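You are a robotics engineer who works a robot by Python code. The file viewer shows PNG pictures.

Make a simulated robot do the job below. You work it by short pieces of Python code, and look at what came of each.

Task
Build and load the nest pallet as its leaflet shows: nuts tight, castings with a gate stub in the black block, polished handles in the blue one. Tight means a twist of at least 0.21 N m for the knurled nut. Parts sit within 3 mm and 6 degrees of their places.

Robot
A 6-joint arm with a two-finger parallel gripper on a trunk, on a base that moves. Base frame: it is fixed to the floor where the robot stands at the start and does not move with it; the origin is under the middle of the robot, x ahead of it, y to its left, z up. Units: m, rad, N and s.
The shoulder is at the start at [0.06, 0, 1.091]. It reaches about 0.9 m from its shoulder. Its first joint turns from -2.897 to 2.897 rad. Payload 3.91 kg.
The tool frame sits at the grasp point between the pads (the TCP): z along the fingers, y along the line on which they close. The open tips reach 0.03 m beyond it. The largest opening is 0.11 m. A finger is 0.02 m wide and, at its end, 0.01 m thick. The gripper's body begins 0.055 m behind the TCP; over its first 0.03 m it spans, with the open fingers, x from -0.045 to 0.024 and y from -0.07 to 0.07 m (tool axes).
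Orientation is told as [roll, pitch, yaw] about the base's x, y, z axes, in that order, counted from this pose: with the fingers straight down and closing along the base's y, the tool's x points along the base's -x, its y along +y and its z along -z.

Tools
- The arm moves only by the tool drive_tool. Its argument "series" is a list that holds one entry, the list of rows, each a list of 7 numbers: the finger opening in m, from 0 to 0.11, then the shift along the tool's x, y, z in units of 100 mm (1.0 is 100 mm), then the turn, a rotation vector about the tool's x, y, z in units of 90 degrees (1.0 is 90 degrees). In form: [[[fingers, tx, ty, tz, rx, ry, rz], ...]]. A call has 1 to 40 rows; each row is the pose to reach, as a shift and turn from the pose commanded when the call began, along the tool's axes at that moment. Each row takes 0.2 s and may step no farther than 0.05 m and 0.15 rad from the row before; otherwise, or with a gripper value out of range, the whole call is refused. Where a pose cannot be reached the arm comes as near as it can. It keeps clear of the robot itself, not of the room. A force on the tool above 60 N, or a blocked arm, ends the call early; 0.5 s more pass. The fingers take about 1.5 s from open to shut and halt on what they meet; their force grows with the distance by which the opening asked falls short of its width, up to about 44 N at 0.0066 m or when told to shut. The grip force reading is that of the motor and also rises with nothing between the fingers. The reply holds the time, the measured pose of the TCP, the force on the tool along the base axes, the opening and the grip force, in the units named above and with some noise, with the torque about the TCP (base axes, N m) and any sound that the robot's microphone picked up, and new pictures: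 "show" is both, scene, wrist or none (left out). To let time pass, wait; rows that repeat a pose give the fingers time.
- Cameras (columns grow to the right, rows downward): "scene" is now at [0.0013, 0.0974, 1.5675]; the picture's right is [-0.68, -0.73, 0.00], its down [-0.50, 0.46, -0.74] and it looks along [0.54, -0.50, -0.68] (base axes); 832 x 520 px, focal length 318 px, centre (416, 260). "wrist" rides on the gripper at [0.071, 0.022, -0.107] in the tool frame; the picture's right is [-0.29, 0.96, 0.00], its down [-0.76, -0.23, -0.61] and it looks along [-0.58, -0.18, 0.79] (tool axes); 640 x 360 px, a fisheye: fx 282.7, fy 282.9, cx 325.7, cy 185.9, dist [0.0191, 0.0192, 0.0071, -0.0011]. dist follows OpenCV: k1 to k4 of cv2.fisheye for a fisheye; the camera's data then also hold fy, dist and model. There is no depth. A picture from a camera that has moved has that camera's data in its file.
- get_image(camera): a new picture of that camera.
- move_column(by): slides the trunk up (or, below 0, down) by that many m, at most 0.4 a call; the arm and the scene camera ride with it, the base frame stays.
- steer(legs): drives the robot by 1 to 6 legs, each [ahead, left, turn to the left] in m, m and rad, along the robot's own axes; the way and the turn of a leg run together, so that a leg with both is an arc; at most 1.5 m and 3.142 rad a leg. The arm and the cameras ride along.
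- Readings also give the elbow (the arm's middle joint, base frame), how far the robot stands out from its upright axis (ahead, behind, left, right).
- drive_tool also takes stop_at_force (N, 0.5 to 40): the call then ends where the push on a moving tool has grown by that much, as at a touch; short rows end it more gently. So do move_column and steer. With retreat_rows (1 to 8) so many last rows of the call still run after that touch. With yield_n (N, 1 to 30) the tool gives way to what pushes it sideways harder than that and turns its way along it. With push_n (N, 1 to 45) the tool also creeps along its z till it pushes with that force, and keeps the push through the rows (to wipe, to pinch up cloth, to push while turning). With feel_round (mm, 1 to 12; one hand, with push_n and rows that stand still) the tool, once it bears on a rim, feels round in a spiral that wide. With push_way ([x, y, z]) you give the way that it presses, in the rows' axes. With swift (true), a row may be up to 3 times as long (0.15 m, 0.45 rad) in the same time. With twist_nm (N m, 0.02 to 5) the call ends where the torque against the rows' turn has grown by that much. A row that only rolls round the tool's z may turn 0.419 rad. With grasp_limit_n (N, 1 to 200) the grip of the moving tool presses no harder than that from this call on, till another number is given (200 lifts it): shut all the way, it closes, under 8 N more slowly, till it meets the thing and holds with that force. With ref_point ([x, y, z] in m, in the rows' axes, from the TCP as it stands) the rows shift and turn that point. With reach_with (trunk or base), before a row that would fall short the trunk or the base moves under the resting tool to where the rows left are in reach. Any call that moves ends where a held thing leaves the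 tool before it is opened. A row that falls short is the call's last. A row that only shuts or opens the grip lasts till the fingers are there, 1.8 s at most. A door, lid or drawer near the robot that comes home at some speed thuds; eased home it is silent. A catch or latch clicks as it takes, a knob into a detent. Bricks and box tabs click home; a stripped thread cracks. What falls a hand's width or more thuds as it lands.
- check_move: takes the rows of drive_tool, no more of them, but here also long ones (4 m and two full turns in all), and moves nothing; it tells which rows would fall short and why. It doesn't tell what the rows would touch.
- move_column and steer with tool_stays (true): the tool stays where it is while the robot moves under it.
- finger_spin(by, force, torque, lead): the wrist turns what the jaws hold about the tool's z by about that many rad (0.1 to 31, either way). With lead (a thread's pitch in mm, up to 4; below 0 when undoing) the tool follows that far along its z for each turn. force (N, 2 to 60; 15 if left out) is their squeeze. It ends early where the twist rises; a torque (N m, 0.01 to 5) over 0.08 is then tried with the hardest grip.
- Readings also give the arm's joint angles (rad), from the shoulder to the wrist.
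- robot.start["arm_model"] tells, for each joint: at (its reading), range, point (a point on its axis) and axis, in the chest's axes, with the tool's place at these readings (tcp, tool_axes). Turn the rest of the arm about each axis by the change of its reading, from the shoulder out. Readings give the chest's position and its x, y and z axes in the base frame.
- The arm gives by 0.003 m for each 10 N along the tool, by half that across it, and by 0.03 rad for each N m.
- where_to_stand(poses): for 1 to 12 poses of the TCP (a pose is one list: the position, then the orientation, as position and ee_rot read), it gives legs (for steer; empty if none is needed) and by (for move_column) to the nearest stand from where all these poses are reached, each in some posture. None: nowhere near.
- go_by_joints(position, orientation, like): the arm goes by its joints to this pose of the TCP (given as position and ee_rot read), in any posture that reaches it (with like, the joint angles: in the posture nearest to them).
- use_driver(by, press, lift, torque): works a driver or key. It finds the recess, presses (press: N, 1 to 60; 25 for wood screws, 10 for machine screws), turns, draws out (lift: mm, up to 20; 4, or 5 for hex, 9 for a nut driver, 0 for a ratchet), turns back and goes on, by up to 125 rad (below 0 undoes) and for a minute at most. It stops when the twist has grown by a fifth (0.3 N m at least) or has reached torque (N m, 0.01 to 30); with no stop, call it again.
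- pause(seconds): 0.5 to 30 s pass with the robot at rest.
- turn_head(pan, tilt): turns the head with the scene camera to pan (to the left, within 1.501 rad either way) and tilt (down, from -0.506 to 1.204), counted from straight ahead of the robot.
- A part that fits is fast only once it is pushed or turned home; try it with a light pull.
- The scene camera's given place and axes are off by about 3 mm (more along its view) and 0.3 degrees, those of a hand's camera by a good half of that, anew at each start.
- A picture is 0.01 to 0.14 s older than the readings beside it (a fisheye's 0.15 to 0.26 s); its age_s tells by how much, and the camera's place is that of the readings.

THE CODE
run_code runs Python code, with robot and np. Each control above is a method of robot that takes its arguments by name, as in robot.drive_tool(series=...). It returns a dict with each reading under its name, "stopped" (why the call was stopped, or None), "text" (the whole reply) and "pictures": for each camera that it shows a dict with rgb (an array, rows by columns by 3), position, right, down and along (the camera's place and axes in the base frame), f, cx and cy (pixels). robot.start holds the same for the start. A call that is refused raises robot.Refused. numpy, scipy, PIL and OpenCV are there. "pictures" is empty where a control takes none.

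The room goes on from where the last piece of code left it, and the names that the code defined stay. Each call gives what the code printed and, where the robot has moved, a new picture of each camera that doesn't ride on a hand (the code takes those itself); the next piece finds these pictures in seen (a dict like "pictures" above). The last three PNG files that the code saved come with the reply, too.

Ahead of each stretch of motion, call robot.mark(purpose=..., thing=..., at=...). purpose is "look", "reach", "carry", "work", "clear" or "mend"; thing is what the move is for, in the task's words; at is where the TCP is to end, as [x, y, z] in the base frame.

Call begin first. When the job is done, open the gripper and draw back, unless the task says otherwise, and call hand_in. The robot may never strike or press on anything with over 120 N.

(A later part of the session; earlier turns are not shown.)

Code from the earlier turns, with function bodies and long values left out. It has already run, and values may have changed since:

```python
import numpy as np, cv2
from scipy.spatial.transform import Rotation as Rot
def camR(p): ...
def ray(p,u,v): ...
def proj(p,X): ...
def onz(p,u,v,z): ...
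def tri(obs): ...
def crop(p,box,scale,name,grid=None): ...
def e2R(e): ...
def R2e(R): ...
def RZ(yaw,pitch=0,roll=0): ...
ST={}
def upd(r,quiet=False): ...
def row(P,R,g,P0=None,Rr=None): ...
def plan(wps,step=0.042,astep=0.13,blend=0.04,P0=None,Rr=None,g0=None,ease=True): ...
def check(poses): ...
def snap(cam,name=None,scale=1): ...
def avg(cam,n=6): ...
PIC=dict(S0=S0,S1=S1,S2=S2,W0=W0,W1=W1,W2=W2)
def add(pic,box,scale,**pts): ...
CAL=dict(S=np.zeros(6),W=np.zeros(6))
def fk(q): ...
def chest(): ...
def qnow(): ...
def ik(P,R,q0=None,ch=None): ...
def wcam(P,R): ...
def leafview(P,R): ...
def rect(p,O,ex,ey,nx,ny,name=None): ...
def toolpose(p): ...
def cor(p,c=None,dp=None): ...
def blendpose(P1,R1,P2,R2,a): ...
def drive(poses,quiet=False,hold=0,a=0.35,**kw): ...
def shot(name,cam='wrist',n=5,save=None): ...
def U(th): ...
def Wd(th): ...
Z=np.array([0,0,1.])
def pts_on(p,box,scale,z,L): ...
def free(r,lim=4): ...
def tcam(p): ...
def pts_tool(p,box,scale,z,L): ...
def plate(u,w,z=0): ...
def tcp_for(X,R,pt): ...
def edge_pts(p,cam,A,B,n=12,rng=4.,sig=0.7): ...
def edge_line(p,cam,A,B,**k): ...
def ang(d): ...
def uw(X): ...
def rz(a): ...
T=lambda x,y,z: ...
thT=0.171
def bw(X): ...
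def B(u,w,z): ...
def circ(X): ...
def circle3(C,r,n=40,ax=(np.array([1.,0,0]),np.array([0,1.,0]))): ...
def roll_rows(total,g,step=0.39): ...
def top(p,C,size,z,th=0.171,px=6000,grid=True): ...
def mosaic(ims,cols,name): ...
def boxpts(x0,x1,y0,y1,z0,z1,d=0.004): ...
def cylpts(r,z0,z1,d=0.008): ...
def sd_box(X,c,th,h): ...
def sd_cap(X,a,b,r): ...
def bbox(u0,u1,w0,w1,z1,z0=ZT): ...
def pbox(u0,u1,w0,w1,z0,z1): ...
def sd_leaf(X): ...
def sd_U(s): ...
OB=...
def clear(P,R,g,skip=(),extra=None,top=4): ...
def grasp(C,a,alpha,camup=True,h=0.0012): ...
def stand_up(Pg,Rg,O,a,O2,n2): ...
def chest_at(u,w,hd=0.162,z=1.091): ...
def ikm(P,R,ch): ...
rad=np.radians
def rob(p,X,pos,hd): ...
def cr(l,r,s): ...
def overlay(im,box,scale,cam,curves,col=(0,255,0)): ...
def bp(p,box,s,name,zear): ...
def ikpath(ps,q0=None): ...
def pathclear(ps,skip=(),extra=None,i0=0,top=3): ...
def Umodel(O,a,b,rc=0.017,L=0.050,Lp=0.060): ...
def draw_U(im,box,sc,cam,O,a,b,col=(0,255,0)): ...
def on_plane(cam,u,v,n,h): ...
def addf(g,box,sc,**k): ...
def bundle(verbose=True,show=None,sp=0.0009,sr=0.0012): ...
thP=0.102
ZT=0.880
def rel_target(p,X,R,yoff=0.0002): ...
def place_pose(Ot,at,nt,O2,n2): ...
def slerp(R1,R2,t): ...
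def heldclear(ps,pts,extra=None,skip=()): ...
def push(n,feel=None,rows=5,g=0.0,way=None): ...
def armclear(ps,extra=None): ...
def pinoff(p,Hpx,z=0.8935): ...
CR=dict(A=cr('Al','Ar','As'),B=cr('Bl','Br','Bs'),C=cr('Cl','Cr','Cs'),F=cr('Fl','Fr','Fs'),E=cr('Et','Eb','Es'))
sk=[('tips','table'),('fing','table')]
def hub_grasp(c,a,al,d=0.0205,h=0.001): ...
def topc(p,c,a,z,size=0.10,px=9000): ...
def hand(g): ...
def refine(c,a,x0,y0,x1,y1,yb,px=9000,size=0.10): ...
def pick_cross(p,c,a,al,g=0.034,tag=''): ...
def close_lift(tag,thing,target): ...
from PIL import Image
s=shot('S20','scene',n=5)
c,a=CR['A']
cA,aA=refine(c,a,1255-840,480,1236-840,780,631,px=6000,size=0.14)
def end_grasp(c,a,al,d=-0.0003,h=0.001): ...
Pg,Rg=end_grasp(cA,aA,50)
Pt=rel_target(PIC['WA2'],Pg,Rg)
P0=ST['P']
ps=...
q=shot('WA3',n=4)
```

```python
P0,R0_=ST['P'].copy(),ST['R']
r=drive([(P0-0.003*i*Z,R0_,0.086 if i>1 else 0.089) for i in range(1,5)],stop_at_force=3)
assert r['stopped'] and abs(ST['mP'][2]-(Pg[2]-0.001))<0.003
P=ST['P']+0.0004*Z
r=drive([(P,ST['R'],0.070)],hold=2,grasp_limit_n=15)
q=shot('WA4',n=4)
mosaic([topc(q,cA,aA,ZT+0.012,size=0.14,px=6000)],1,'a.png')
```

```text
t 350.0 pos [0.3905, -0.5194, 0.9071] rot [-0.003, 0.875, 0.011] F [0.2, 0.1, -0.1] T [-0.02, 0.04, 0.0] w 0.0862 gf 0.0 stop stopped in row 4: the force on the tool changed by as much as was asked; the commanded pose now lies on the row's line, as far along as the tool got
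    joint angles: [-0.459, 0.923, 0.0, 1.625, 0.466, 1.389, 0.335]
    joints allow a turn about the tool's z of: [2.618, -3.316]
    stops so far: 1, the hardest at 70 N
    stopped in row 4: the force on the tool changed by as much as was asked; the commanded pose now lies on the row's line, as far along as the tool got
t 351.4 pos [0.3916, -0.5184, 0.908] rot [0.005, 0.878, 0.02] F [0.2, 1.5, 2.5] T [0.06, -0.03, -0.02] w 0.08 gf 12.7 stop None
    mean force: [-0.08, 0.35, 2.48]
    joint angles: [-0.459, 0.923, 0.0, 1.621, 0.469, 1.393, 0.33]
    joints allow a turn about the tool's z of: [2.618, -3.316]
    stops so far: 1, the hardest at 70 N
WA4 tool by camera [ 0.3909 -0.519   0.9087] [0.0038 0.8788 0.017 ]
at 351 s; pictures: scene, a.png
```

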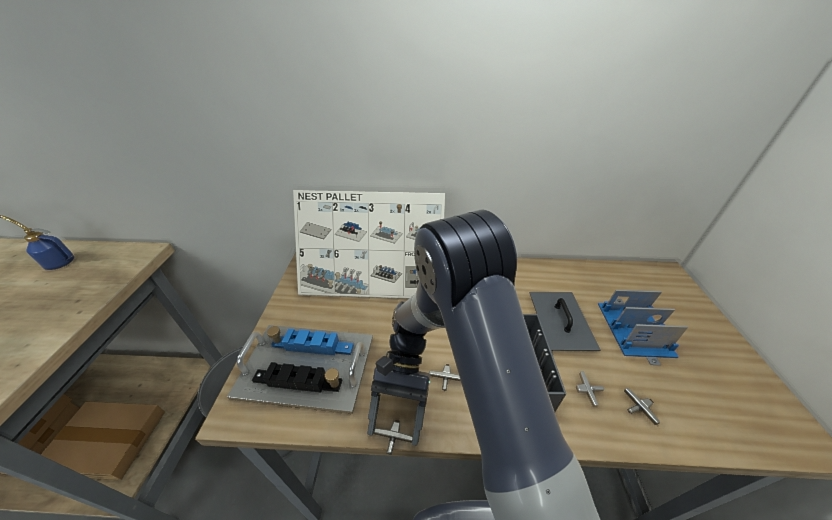

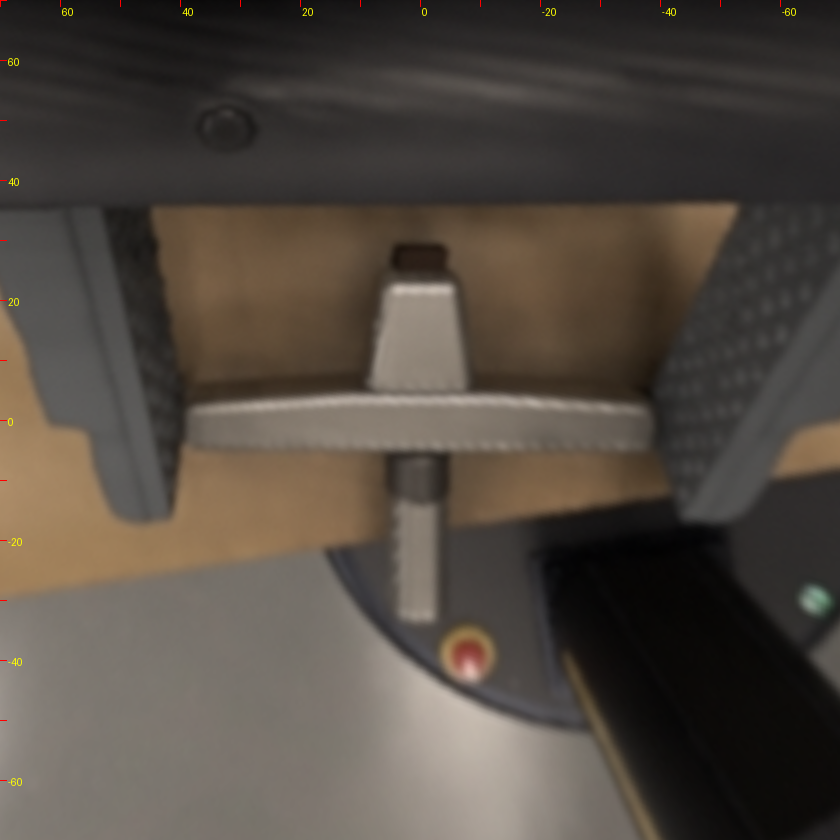

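```python
q=PIC['WA4']
cA2,aA2=refine(cA,aA,422,300,416,610,450,px=6000,size=0.14)
Pk,Rk=toolpose(q)
def inhand(q,c,a):
    Pk,Rk=toolpose(q); O=np.r_[c[:2],ZT+0.006]
    return Rk.T@(O-Pk),Rk.T@a,Rk.T@Z
HA=inhand(q,cA2,aA2); print(HA)
Pp,Rp=place_pose(*HA,plate(-.047,.04,.037),-Wd(thP)); print(Pp,R2e(Rp))
robot.mark(purpose='carry',thing='casting with a gate stub',at=list(map(float,Pp)))
P=ST['P'].copy(); R=ST['R']
r=drive([(P,R,0.070),(P+0.004*Z,R,0.070)]+plan([(P+0.04*Z+0.015*U(thT),R,0.070)],step=0.02,P0=P+0.004*Z,g0=0.07),grasp_limit_n=40,hold=1)
q2=shot('WA5',n=4)
mosaic([crop(q,(230,50,430,190),5,'c.png',10),crop(q2,(230,50,430,190),5,'c.png',10)],1,'c.png')
```

```text
(array([-0.0081,  0.0004,  0.0259]), array([0.6379, 0.0236, 0.7698]), array([ 0.7699,  0.0024, -0.6381]))
[ 0.4342 -0.261   0.9456] [-0.0306 -0.6918  1.6948]
t 352.8 pos [0.4049, -0.5145, 0.9467] rot [0.002, 0.878, 0.017] F [-0.2, 0.4, -1.4] T [-0.01, -0.02, -0.04] w 0.0793 gf 42.3 stop None
    joint angles: [-0.447, 0.853, 0.0, 1.58, 0.454, 1.497, 0.375]
    joints allow a turn about the tool's z of: [2.618, -3.316]
    stops so far: 1, the hardest at 70 N
WA5 tool by camera [ 0.4046 -0.5156  0.9465] [0.0029 0.8801 0.0169]
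at 353 s; pictures: scene, c.png
```

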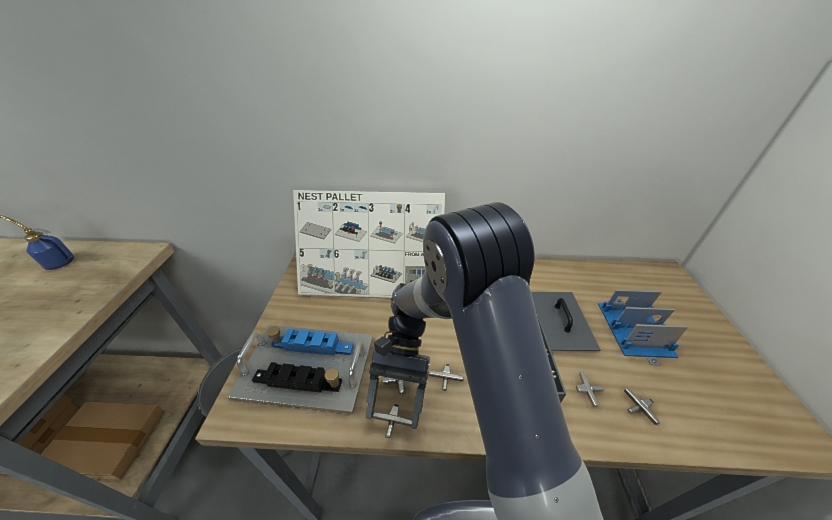

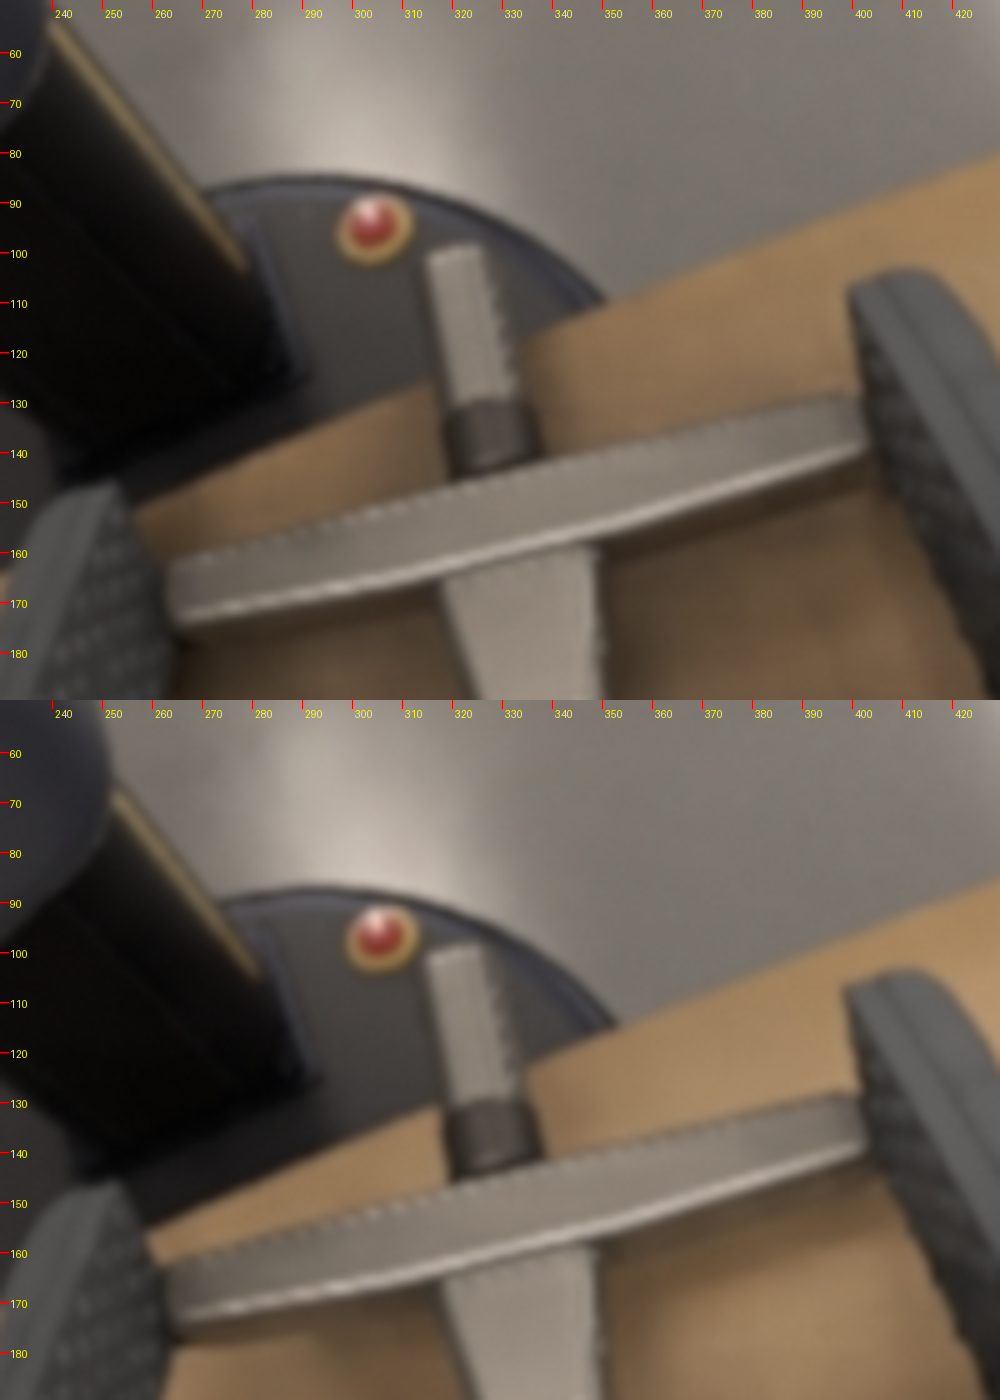

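```python
def ortho(H,ay=None):
    O,a,n=[np.array(x,float) for x in H]
    if ay is not None: a[1]=ay
    n/=np.linalg.norm(n); a=a-n*(a@n); a/=np.linalg.norm(a); return O,a,n
HA=ortho(HA,0.016)
def crosspts(H):
    O,a,n=H; b=np.cross(a,n)
    L=np.vstack([boxpts(-.04,.04,-.005,.0045,-.006,.006),boxpts(-.005,.005,.0045,.033,-.005,.005),boxpts(-.008,.008,-.03,-.005,-.006,.006)])
    return O+L@np.array([b,a,n])
def carry_path(H,u,w,g=0.07,zup=0.035,over=0.042,fr=0.55):
    Pp,Rp=place_pose(*H,plate(u,w,.037),-Wd(thP)); P0,R0=ST['P'],ST['R']
    Pa=Pp+over*Z
    Pm=P0+(Pa-P0)*0.3; Pm[2]=Pa[2]+zup
    Pn=P0+(Pa-P0)*0.88; Pn[2]=Pa[2]+zup
    return plan([(Pm,slerp(R0,Rp,fr-0.15),g),(Pn,Rp,g),(Pa,Rp,g)],step=0.04,astep=0.13,blend=0.05),Pp,Rp
ps,Pp,Rp=carry_path(HA,-.047,.04)
print(len(ps)); pathclear([(P,R,0.08) for P,R,g in ps]); heldclear(ps,crosspts(HA)); ikpath(ps); armclear(ps); r=check(ps)
```

```text
20
clear [(0.0287, 'tips', 'UR', 10), (0.0299, 'tips', 'UR', 9), (0.0303, 'tips', 'UR', 11)]
held [(0.0085, 'black', 19), (0.0185, 'black', 18), (0.0265, 'nutF', 12), (0.0298, 'nutF', 11)]
ik err 0.0 min [-0.83  0.54  1.54  0.39  0.5  -1.47] max [-0.47  0.83  1.62  0.97  1.48  0.35] max step 0.2
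arm [(0.1235, 'UR', 0), (0.1337, 'UR', 1)]
every row is in reach
at 353 s; pictures: scene
```

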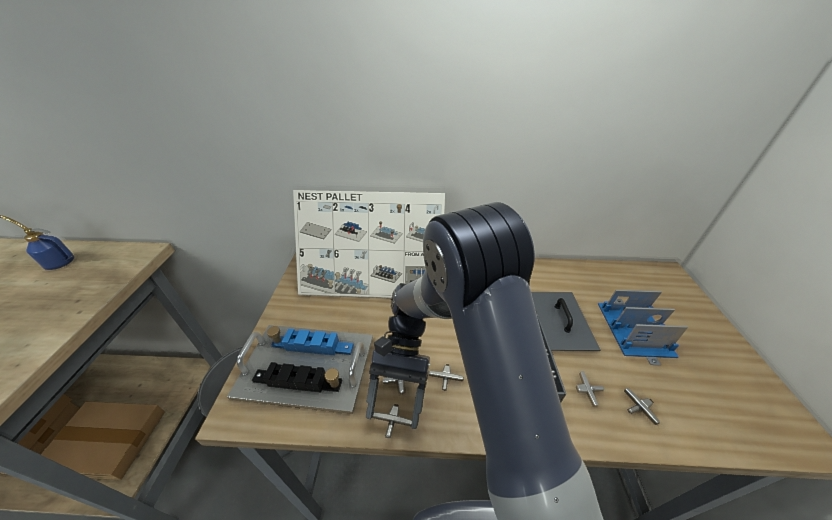

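```python
r=drive(ps,hold=2)
q=shot('WA6',n=6); s=shot('SA6','scene',n=5)
Image.fromarray(q['rgb']).resize((1280,720),Image.BICUBIC).save('a.png')
crop(q,(240,20,420,170),7,'b.png',10)
crop(s,(230,300,390,420),8,'c.png',10)
```

```text
t 357.5 pos [0.4348, -0.2624, 0.9884] rot [-0.019, -0.69, 1.686] F [0.0, -0.1, -1.5] T [-0.03, -0.01, -0.02] w 0.0793 gf 41.7 stop None
    mean force: [0.17, 0.18, -1.24]
    joint angles: [-0.817, 0.717, 0.0, 1.55, 0.972, 0.501, -1.48]
    joints allow a turn about the tool's z of: [4.363, -1.396]
    stops so far: 1, the hardest at 70 N
WA6 tool by camera [ 0.4351 -0.2642  0.987 ] [-0.0174 -0.6895  1.6851]
at 358 s; pictures: scene, a.png, b.png, c.png
```

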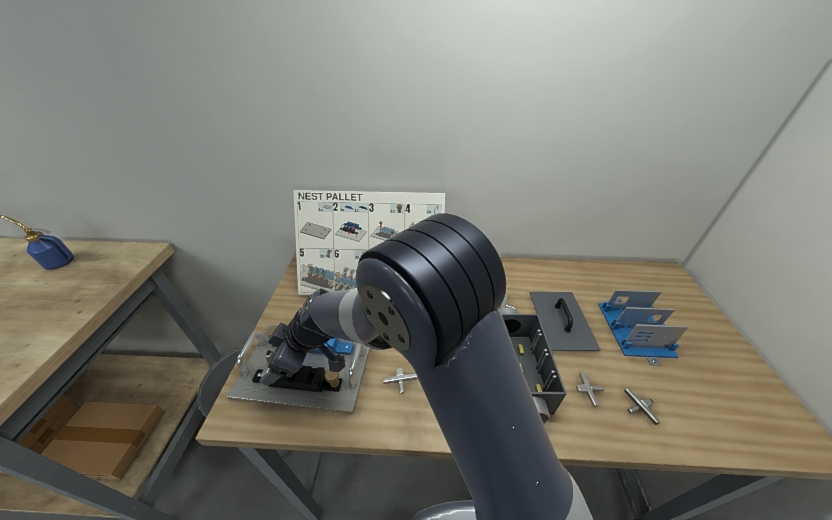

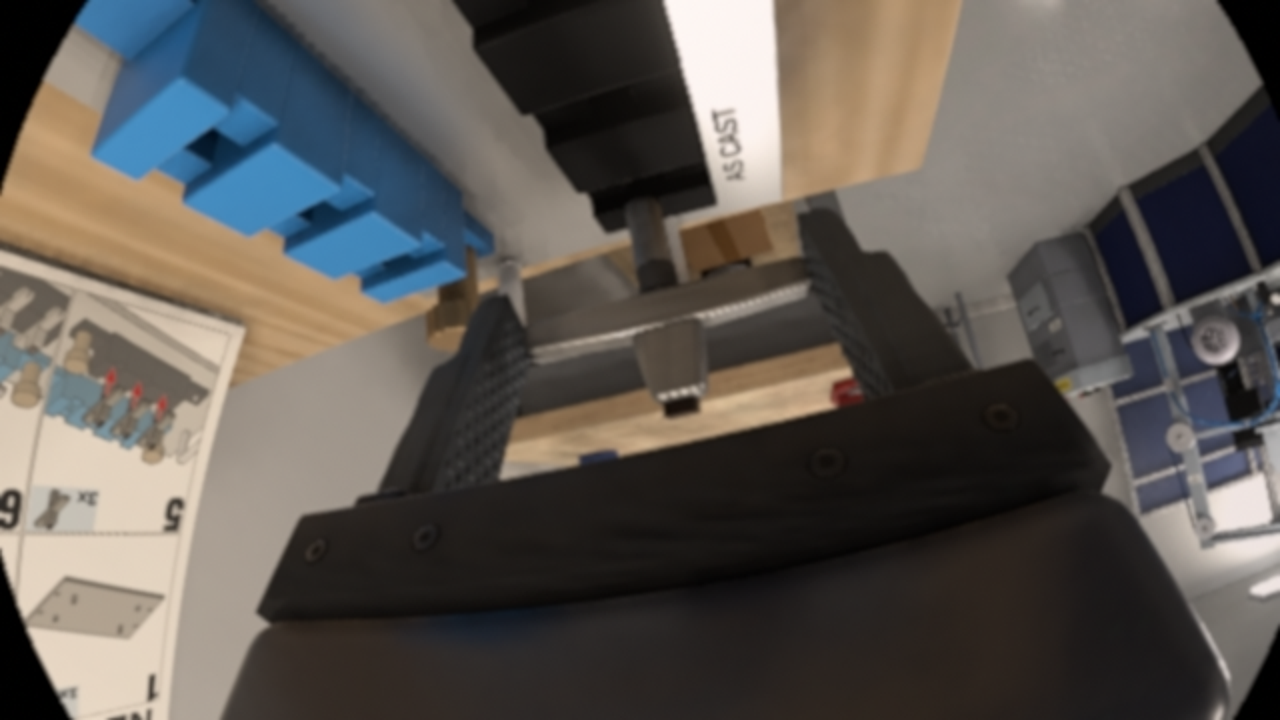

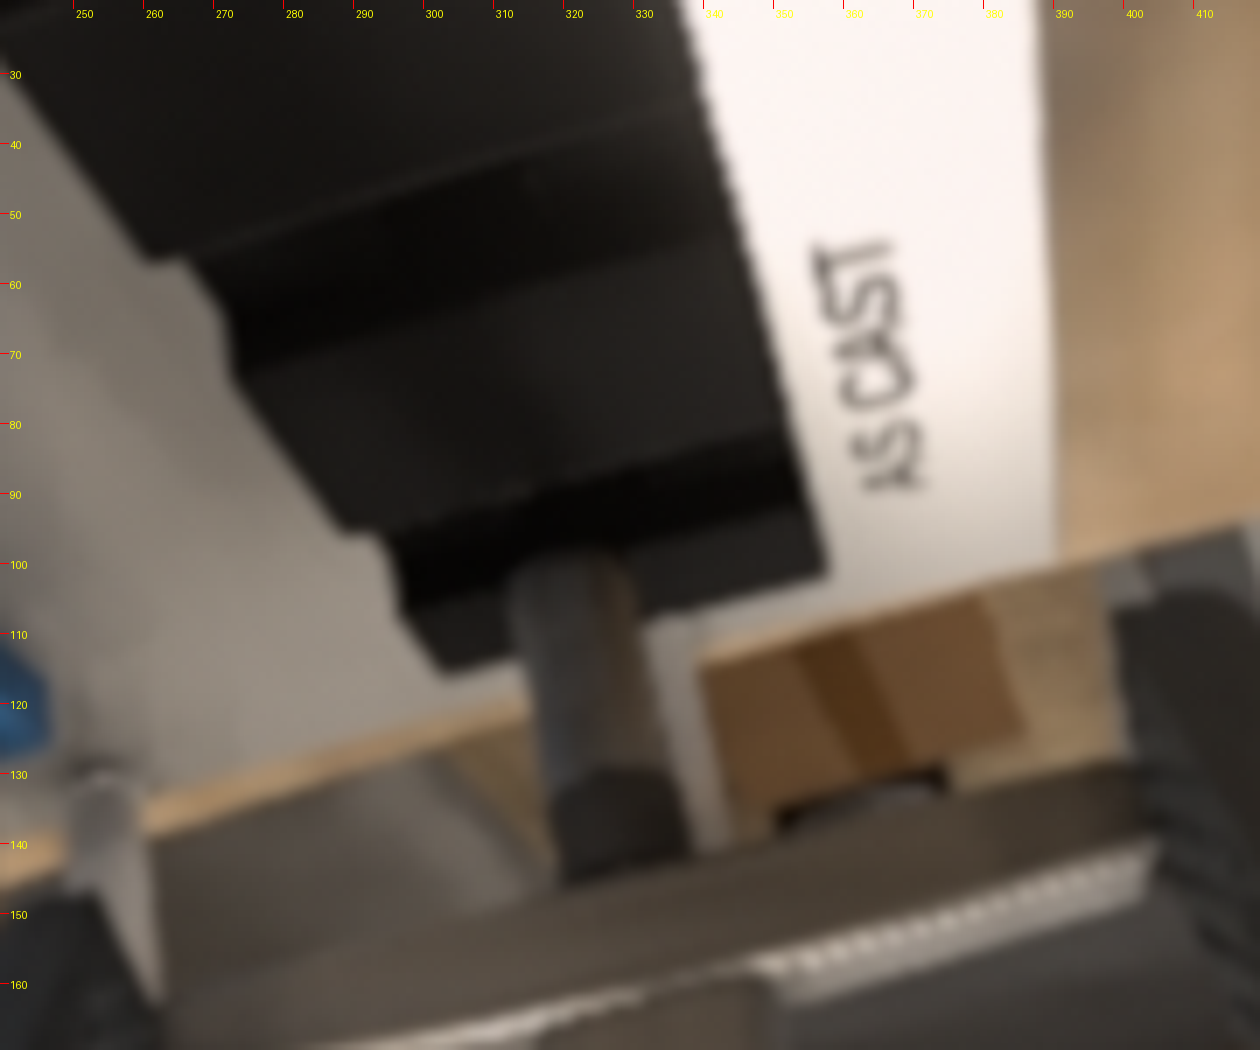

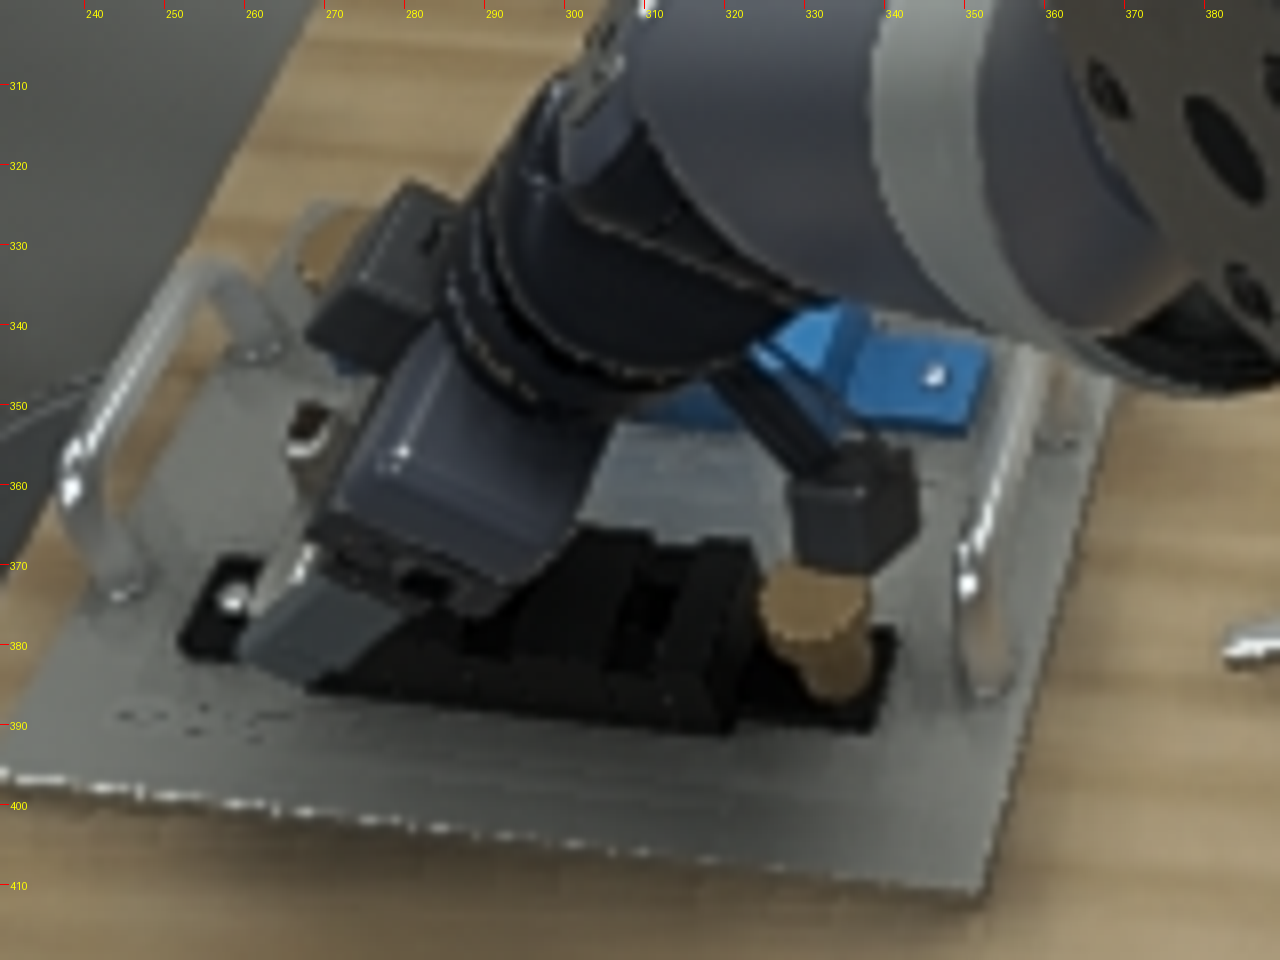

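```python
def bright(p,gam=0.5):
    q=dict(p); q['rgb']=(255*(p['rgb']/255.)**gam).astype(np.uint8); return q
def seg(A,Bq,n=8): return np.array([A+(Bq-A)*t for t in np.linspace(0,1,n)])
def blockcurves(u0,d=np.zeros(3),sd=0.005):
    cs=[]; hs=.0071; T=.0375
    ws=[-.062,-.04-hs,-.04+hs,-hs,hs,.04-hs,.04+hs,.062]
    for i in range(0,8,2):
        pts=[plate(u0+a,w,T)+d for a,w in((-.02,ws[i]),(.02,ws[i]),(.02,ws[i+1]),(-.02,ws[i+1]),(-.02,ws[i]))]
        cs+=[seg(pts[k],pts[k+1]) for k in range(4)]
    for w in(-.04,0,.04):
        pts=[plate(u0+a,w+b,T-sd)+d for a,b in((-.006,-hs),(.006,-hs),(.006,hs),(-.006,hs),(-.006,-hs))]
        cs+=[seg(pts[k],pts[k+1]) for k in range(4)]
    return cs
def crosscurves(p,H):
    P,R=toolpose(p); O,a,n=H; b=np.cross(a,n); f=lambda x,y,z:P+R@(O+x*b+y*a+z*n)
    t=np.linspace(0,2*np.pi,25)
    return [np.array([f(.005*np.cos(s),.033,.005*np.sin(s)) for s in t]),seg(f(-.04,.0043,.005),f(.04,.0043,.005)),seg(f(0,0,.005),f(0,.033,.005))]
q=PIC['WA6']; box=(30,0,420,190); sc=4
im=crop(bright(q),box,sc,'b.png',10)
overlay(im,box,sc,q,blockcurves(-.047)+blockcurves(.047)); overlay(im,box,sc,q,crosscurves(q,HA),(255,0,0)); im.save('b.png')
crop(bright(q,.4),(220,0,380,130),9,'a.png',10)
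crop(q,(40,20,260,170),7,'c.png',10)
```

```text
at 358 s; pictures: b.png, a.png, c.png
```

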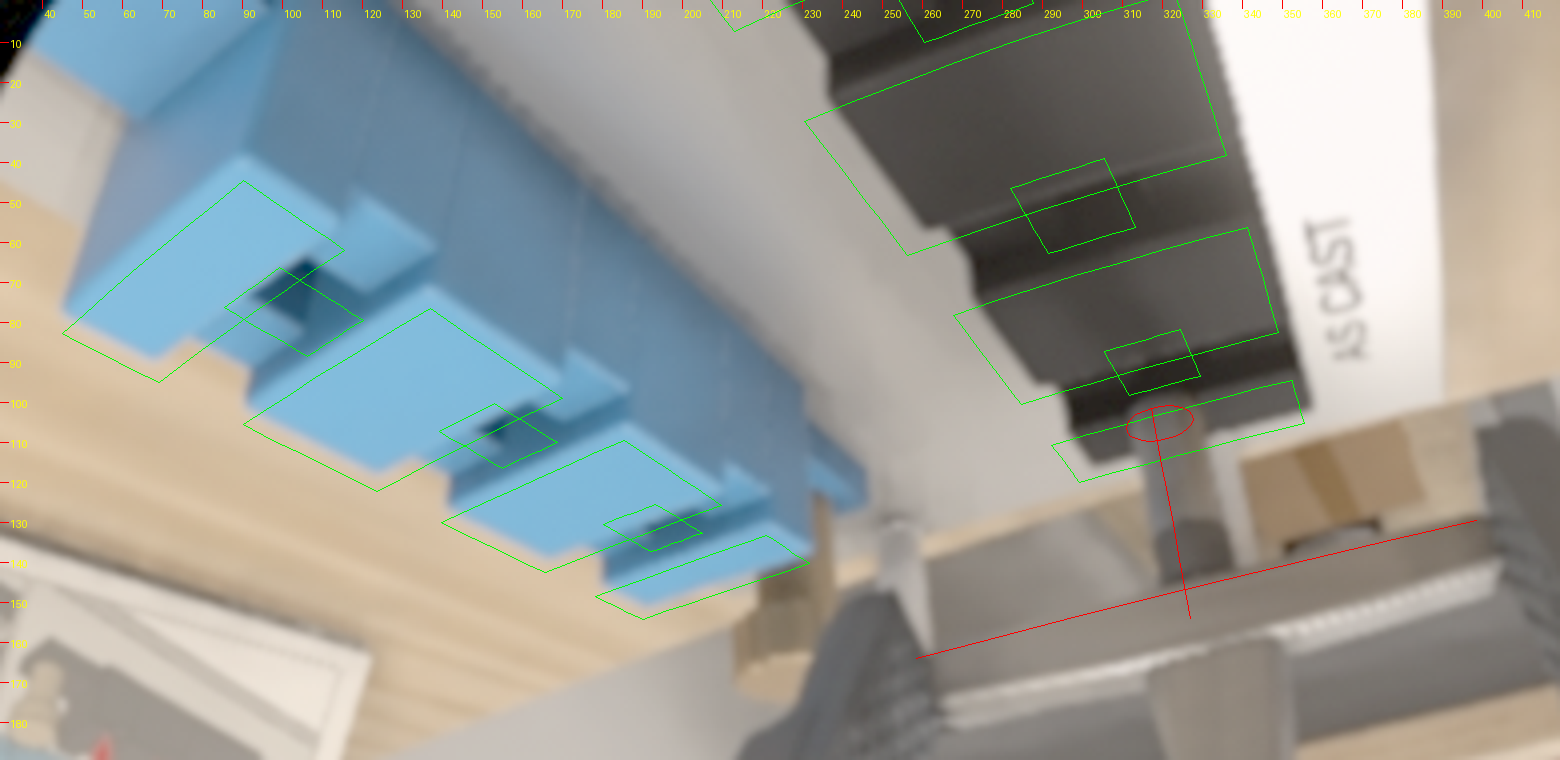

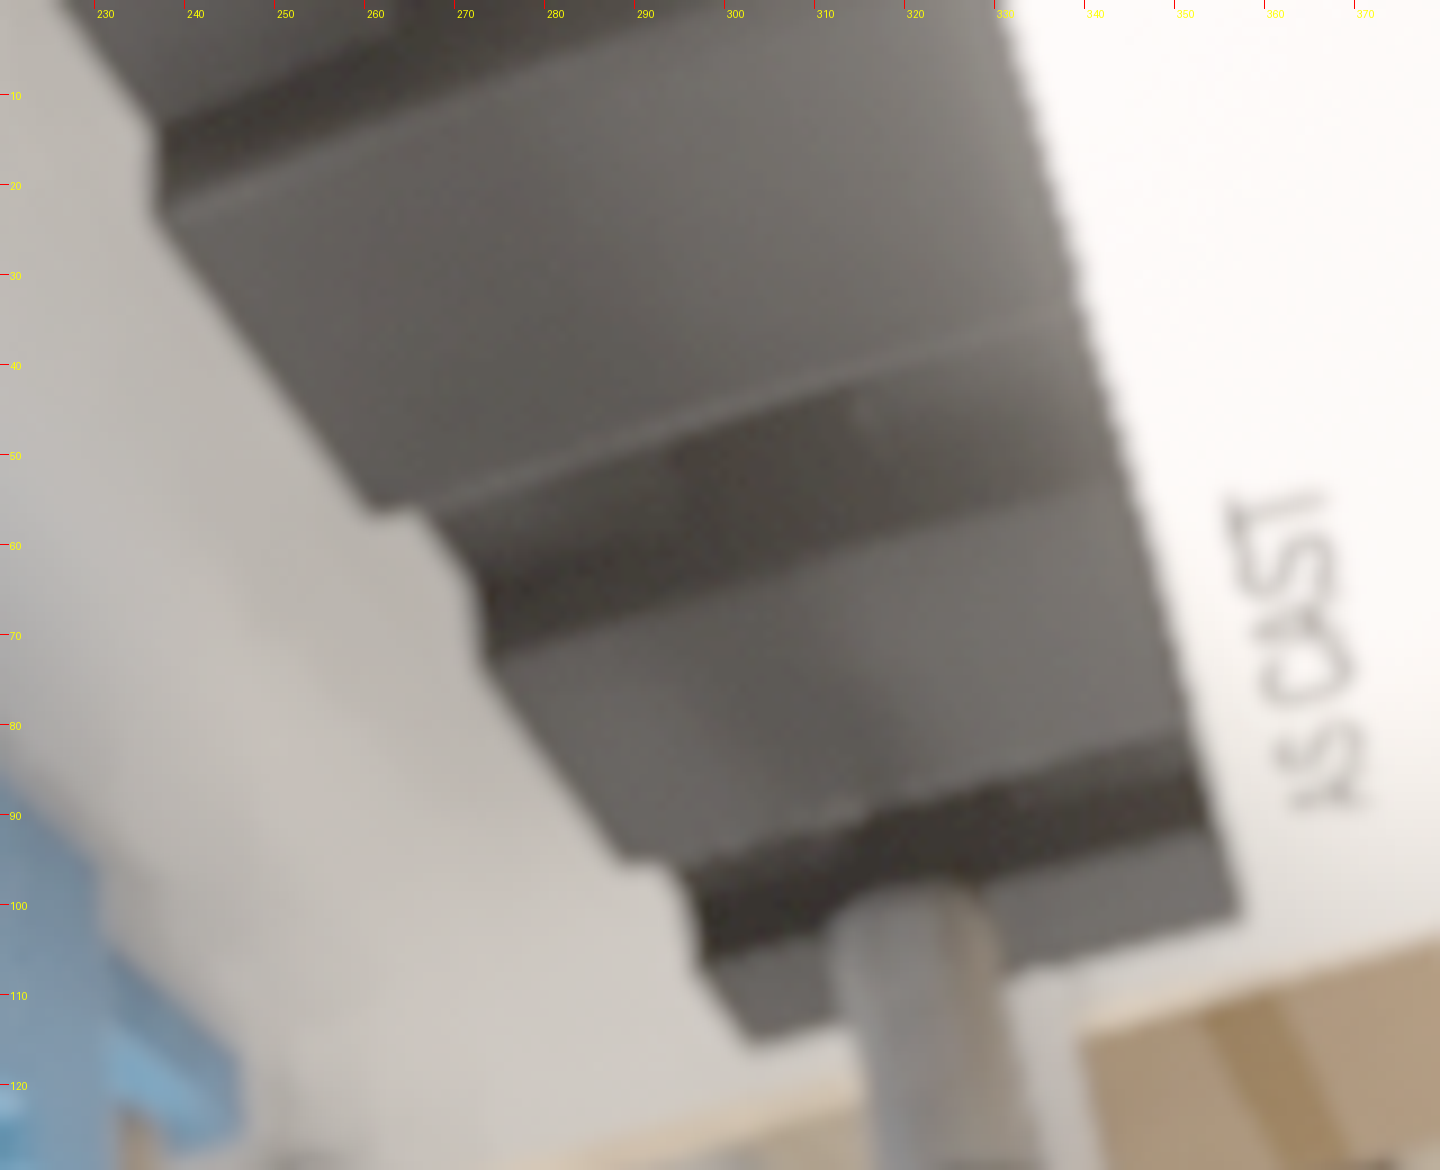

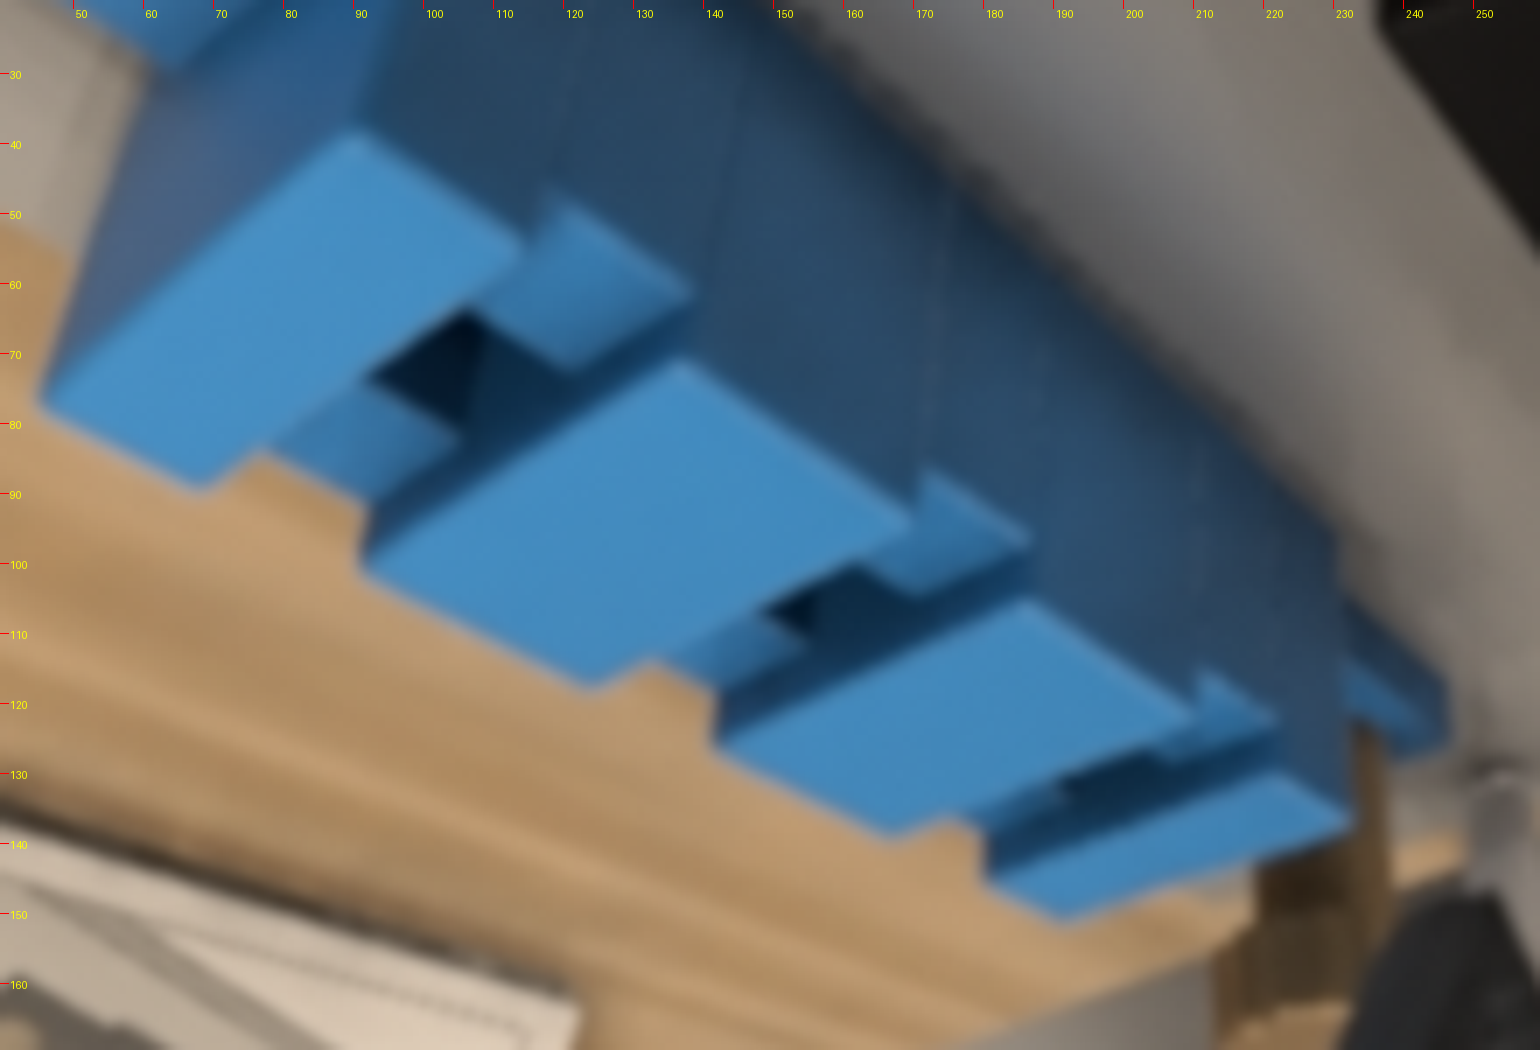

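```python
print(CAL)
q=PIC['WA6']; qc=cor(q); box=(30,0,420,190); sc=4
im=crop(bright(q),box,sc,'b.png',10)
overlay(im,box,sc,qc,blockcurves(-.047)+blockcurves(.047)); overlay(im,box,sc,qc,crosscurves(q,HA),(255,0,0)); im.save('b.png')
```

```text
{'S': array([-0.0024,  0.0005,  0.0015, -0.0066, -0.0019,  0.0042]), 'W': array([-0.002 ,  0.0002,  0.0013, -0.003 ,  0.0011,  0.001 ])}
at 358 s; pictures: b.png
```

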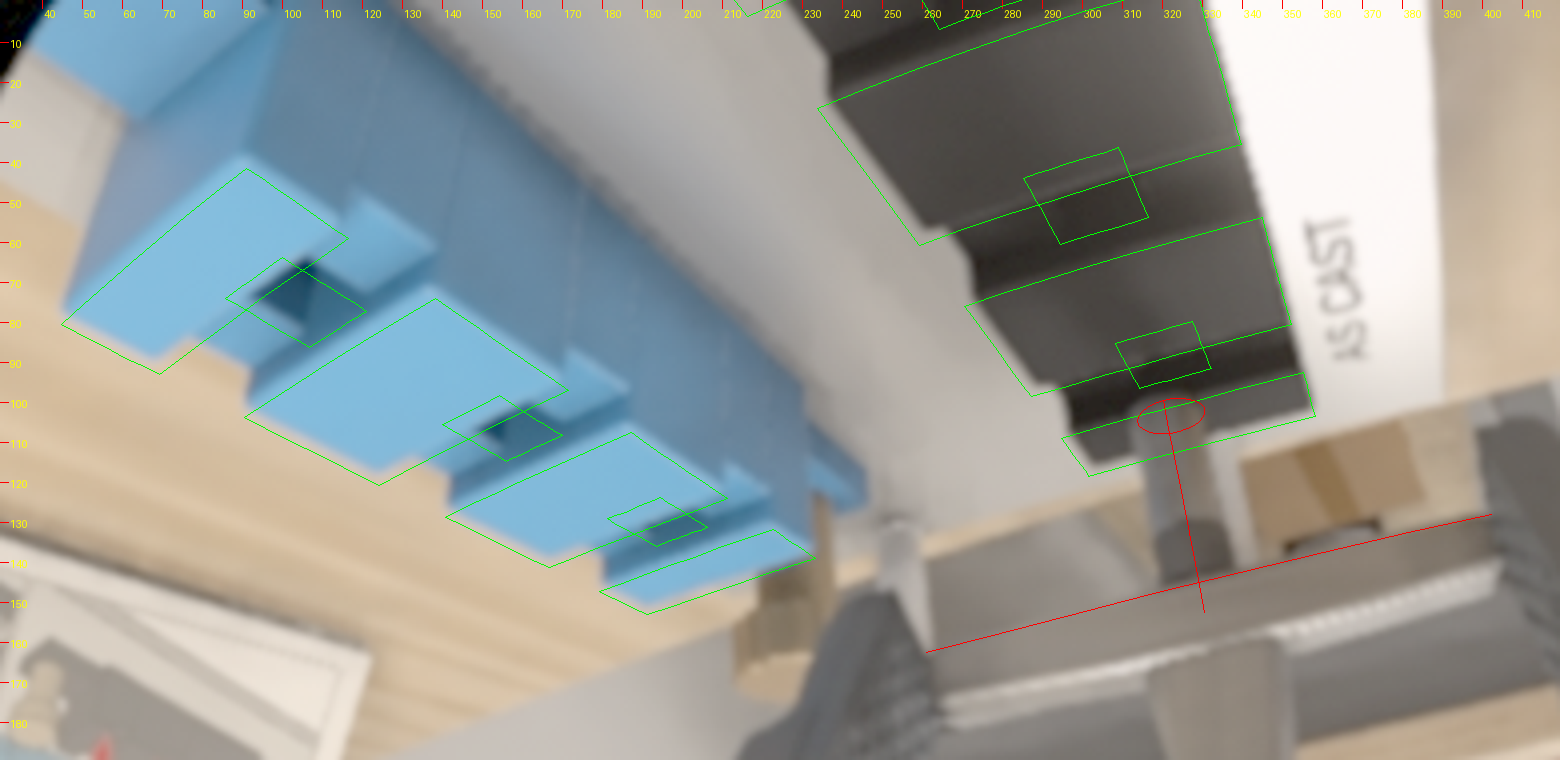

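```python
from scipy.optimize import least_squares
def px(pts,x0,y0,sc): return [(k,x/sc+x0-.5,y/sc+y0-.5) for k,x,y in pts]
# key: (block +1 blue/-1 black, side +1 back/-1 front, edge index 0..7)
obs=px([((1,-1,0),357,127),((1,1,0),38,402),((1,1,1),200,492),((1,-1,1),530,248),((1,-1,2),680,357),((1,1,2),360,570),((1,1,3),592,692),((1,-1,3),915,522),
 ((1,-1,4),1025,597),((1,1,4),712,745),((1,1,5),892,840),((1,-1,5),1200,718),((1,-1,6),1275,770),((1,1,6),985,880),((1,1,7),1062,923),((1,-1,7),1352,822)],40,20,7)+\
 px([((-1,1,2),155,215),((-1,1,3),372,518),((-1,1,4),482,665),((-1,1,5),622,862),((-1,1,6),698,968),((-1,1,7),752,1050),((-1,-1,7),1245,917),((-1,-1,6),1215,830),((-1,-1,5),1190,728),((-1,-1,4),1125,475),((-1,-1,3),1080,310)],220,0,9)
GEO=dict(hw=.02,hs=.0071,hl=.062,ub=.047,dw=0.,dth=0.)
def corner(k,G=None):
    G=G or GEO; b,s,i=k; hs=G['hs']; w=[-G['hl'],-.04-hs,-.04+hs,-hs,hs,.04-hs,.04+hs,G['hl']][i]
    return plate(b*G['ub']+s*G['hw']+b*G['dth']*w,w+b*G['dw'],.0375)
def fitblocks(q,obs,geo=False,sr=0.004):
    qc=cor(q); uv=np.array([o[1:] for o in obs]); keys=list(GEO); c0=plate(0,0,.0375)
    def G(x): return {k:GEO[k]+(x[6+i] if geo else 0) for i,k in enumerate(keys)}
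    def T(x,X): return c0+(X-c0)@Rot.from_rotvec(x[3:6]).as_matrix().T+x[:3]
    def res(x):
        X=np.array([corner(o[0],G(x)) for o in obs])
        return np.r_[(proj(qc,T(x,X))-uv).ravel()/0.4,x[3:6]/sr,x[:3]/0.004,x[6:]/0.003]
    s=least_squares(res,np.zeros(12 if geo else 6),x_scale=1e-3); x=s.x
    sd=np.sqrt(np.diag(np.linalg.inv(s.jac.T@s.jac)))
    print('shift',x[:3],'rot',x[3:6],'rms',np.sqrt(np.mean(s.fun[:2*len(obs)]**2))*.4,'sd',sd[:6]); 
    if geo: print(G(x))
    return (lambda X:T(x,X)),G(x),x
T,G,x=fitblocks(q,obs,True)
Pc,Rc=toolpose(q); O,a,n=HA
tip=Pc+Rc@(O+.033*a); Ow=Pc+Rc@O
pk=T(plate(-G['ub']-G['dth']*.04,.04-G['dw'],.0375))
F=np.array([U(thP),Wd(thP),Z])
print('tip - pocket (u,w,z)',F@(tip-pk),'O',F@(Ow-pk),'stem dir',F@Rc@a,'n',F@Rc@n)
```

```text
shift [-0.001  -0.0014 -0.0006] rot [-0.0004 -0.0038 -0.0021] rms 0.43533385502767613 sd [0.0002 0.0003 0.0003 0.0022 0.0018 0.0017]
{'hw': np.float64(0.019242514182901283), 'hs': np.float64(0.00721821083695854), 'hl': np.float64(0.0613739809619683), 'ub': np.float64(0.04660550231768966), 'dw': np.float64(-0.0005926283828029278), 'dth': np.float64(0.0005866528082024372)}
tip - pocket (u,w,z) [ 0.0011 -0.0027  0.0086] O [ 0.0011 -0.0027  0.0416] stem dir [-0.0026 -0.0024 -1.    ] n [-0.0012 -1.      0.0024]
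at 358 s; pictures: none, as the robot has not moved
```

```python
def insert(d,depth=0.047,g=0.07,f=4):
    P0=ST['P']+d; R=ST['R']; z0=ST['mP'][2]
    hs=list(np.arange(0.004,depth+0.001,0.004))
    r=drive([(P0-h*Z,R,g) for h in hs],stop_at_force=f)
    print('went down',z0-ST['mP'][2]); return r
r=insert(-0.0010*U(thP)+0.0024*Wd(thP))
q=shot('WA7',n=5); qc=cor(q); box=(130,40,440,220); sc=5
im=crop(bright(q),box,sc,'b.png',10)
```

```text
t 360.4 pos [0.4343, -0.2599, 0.9471] rot [-0.015, -0.69, 1.684] F [-0.1, -0.5, 0.0] T [-0.03, 0.01, 0.0] w 0.0793 gf 41.2 stop stopped in row 11: the force on the tool changed by as much as was asked; the commanded pose now lies on the row's line, as far along as the tool got
    joint angles: [-0.826, 0.805, 0.0, 1.555, 1.129, 0.45, -1.649]
    joints allow a turn about the tool's z of: [4.538, -1.222]
    stops so far: 1, the hardest at 70 N
    stopped in row 11: the force on the tool changed by as much as was asked; the commanded pose now lies on the row's line, as far along as the tool got
went down 0.04129999999999989
WA7 tool by camera [ 0.4343 -0.2598  0.9466] [-0.0147 -0.6904  1.6835]
at 360 s; pictures: scene, b.png
```

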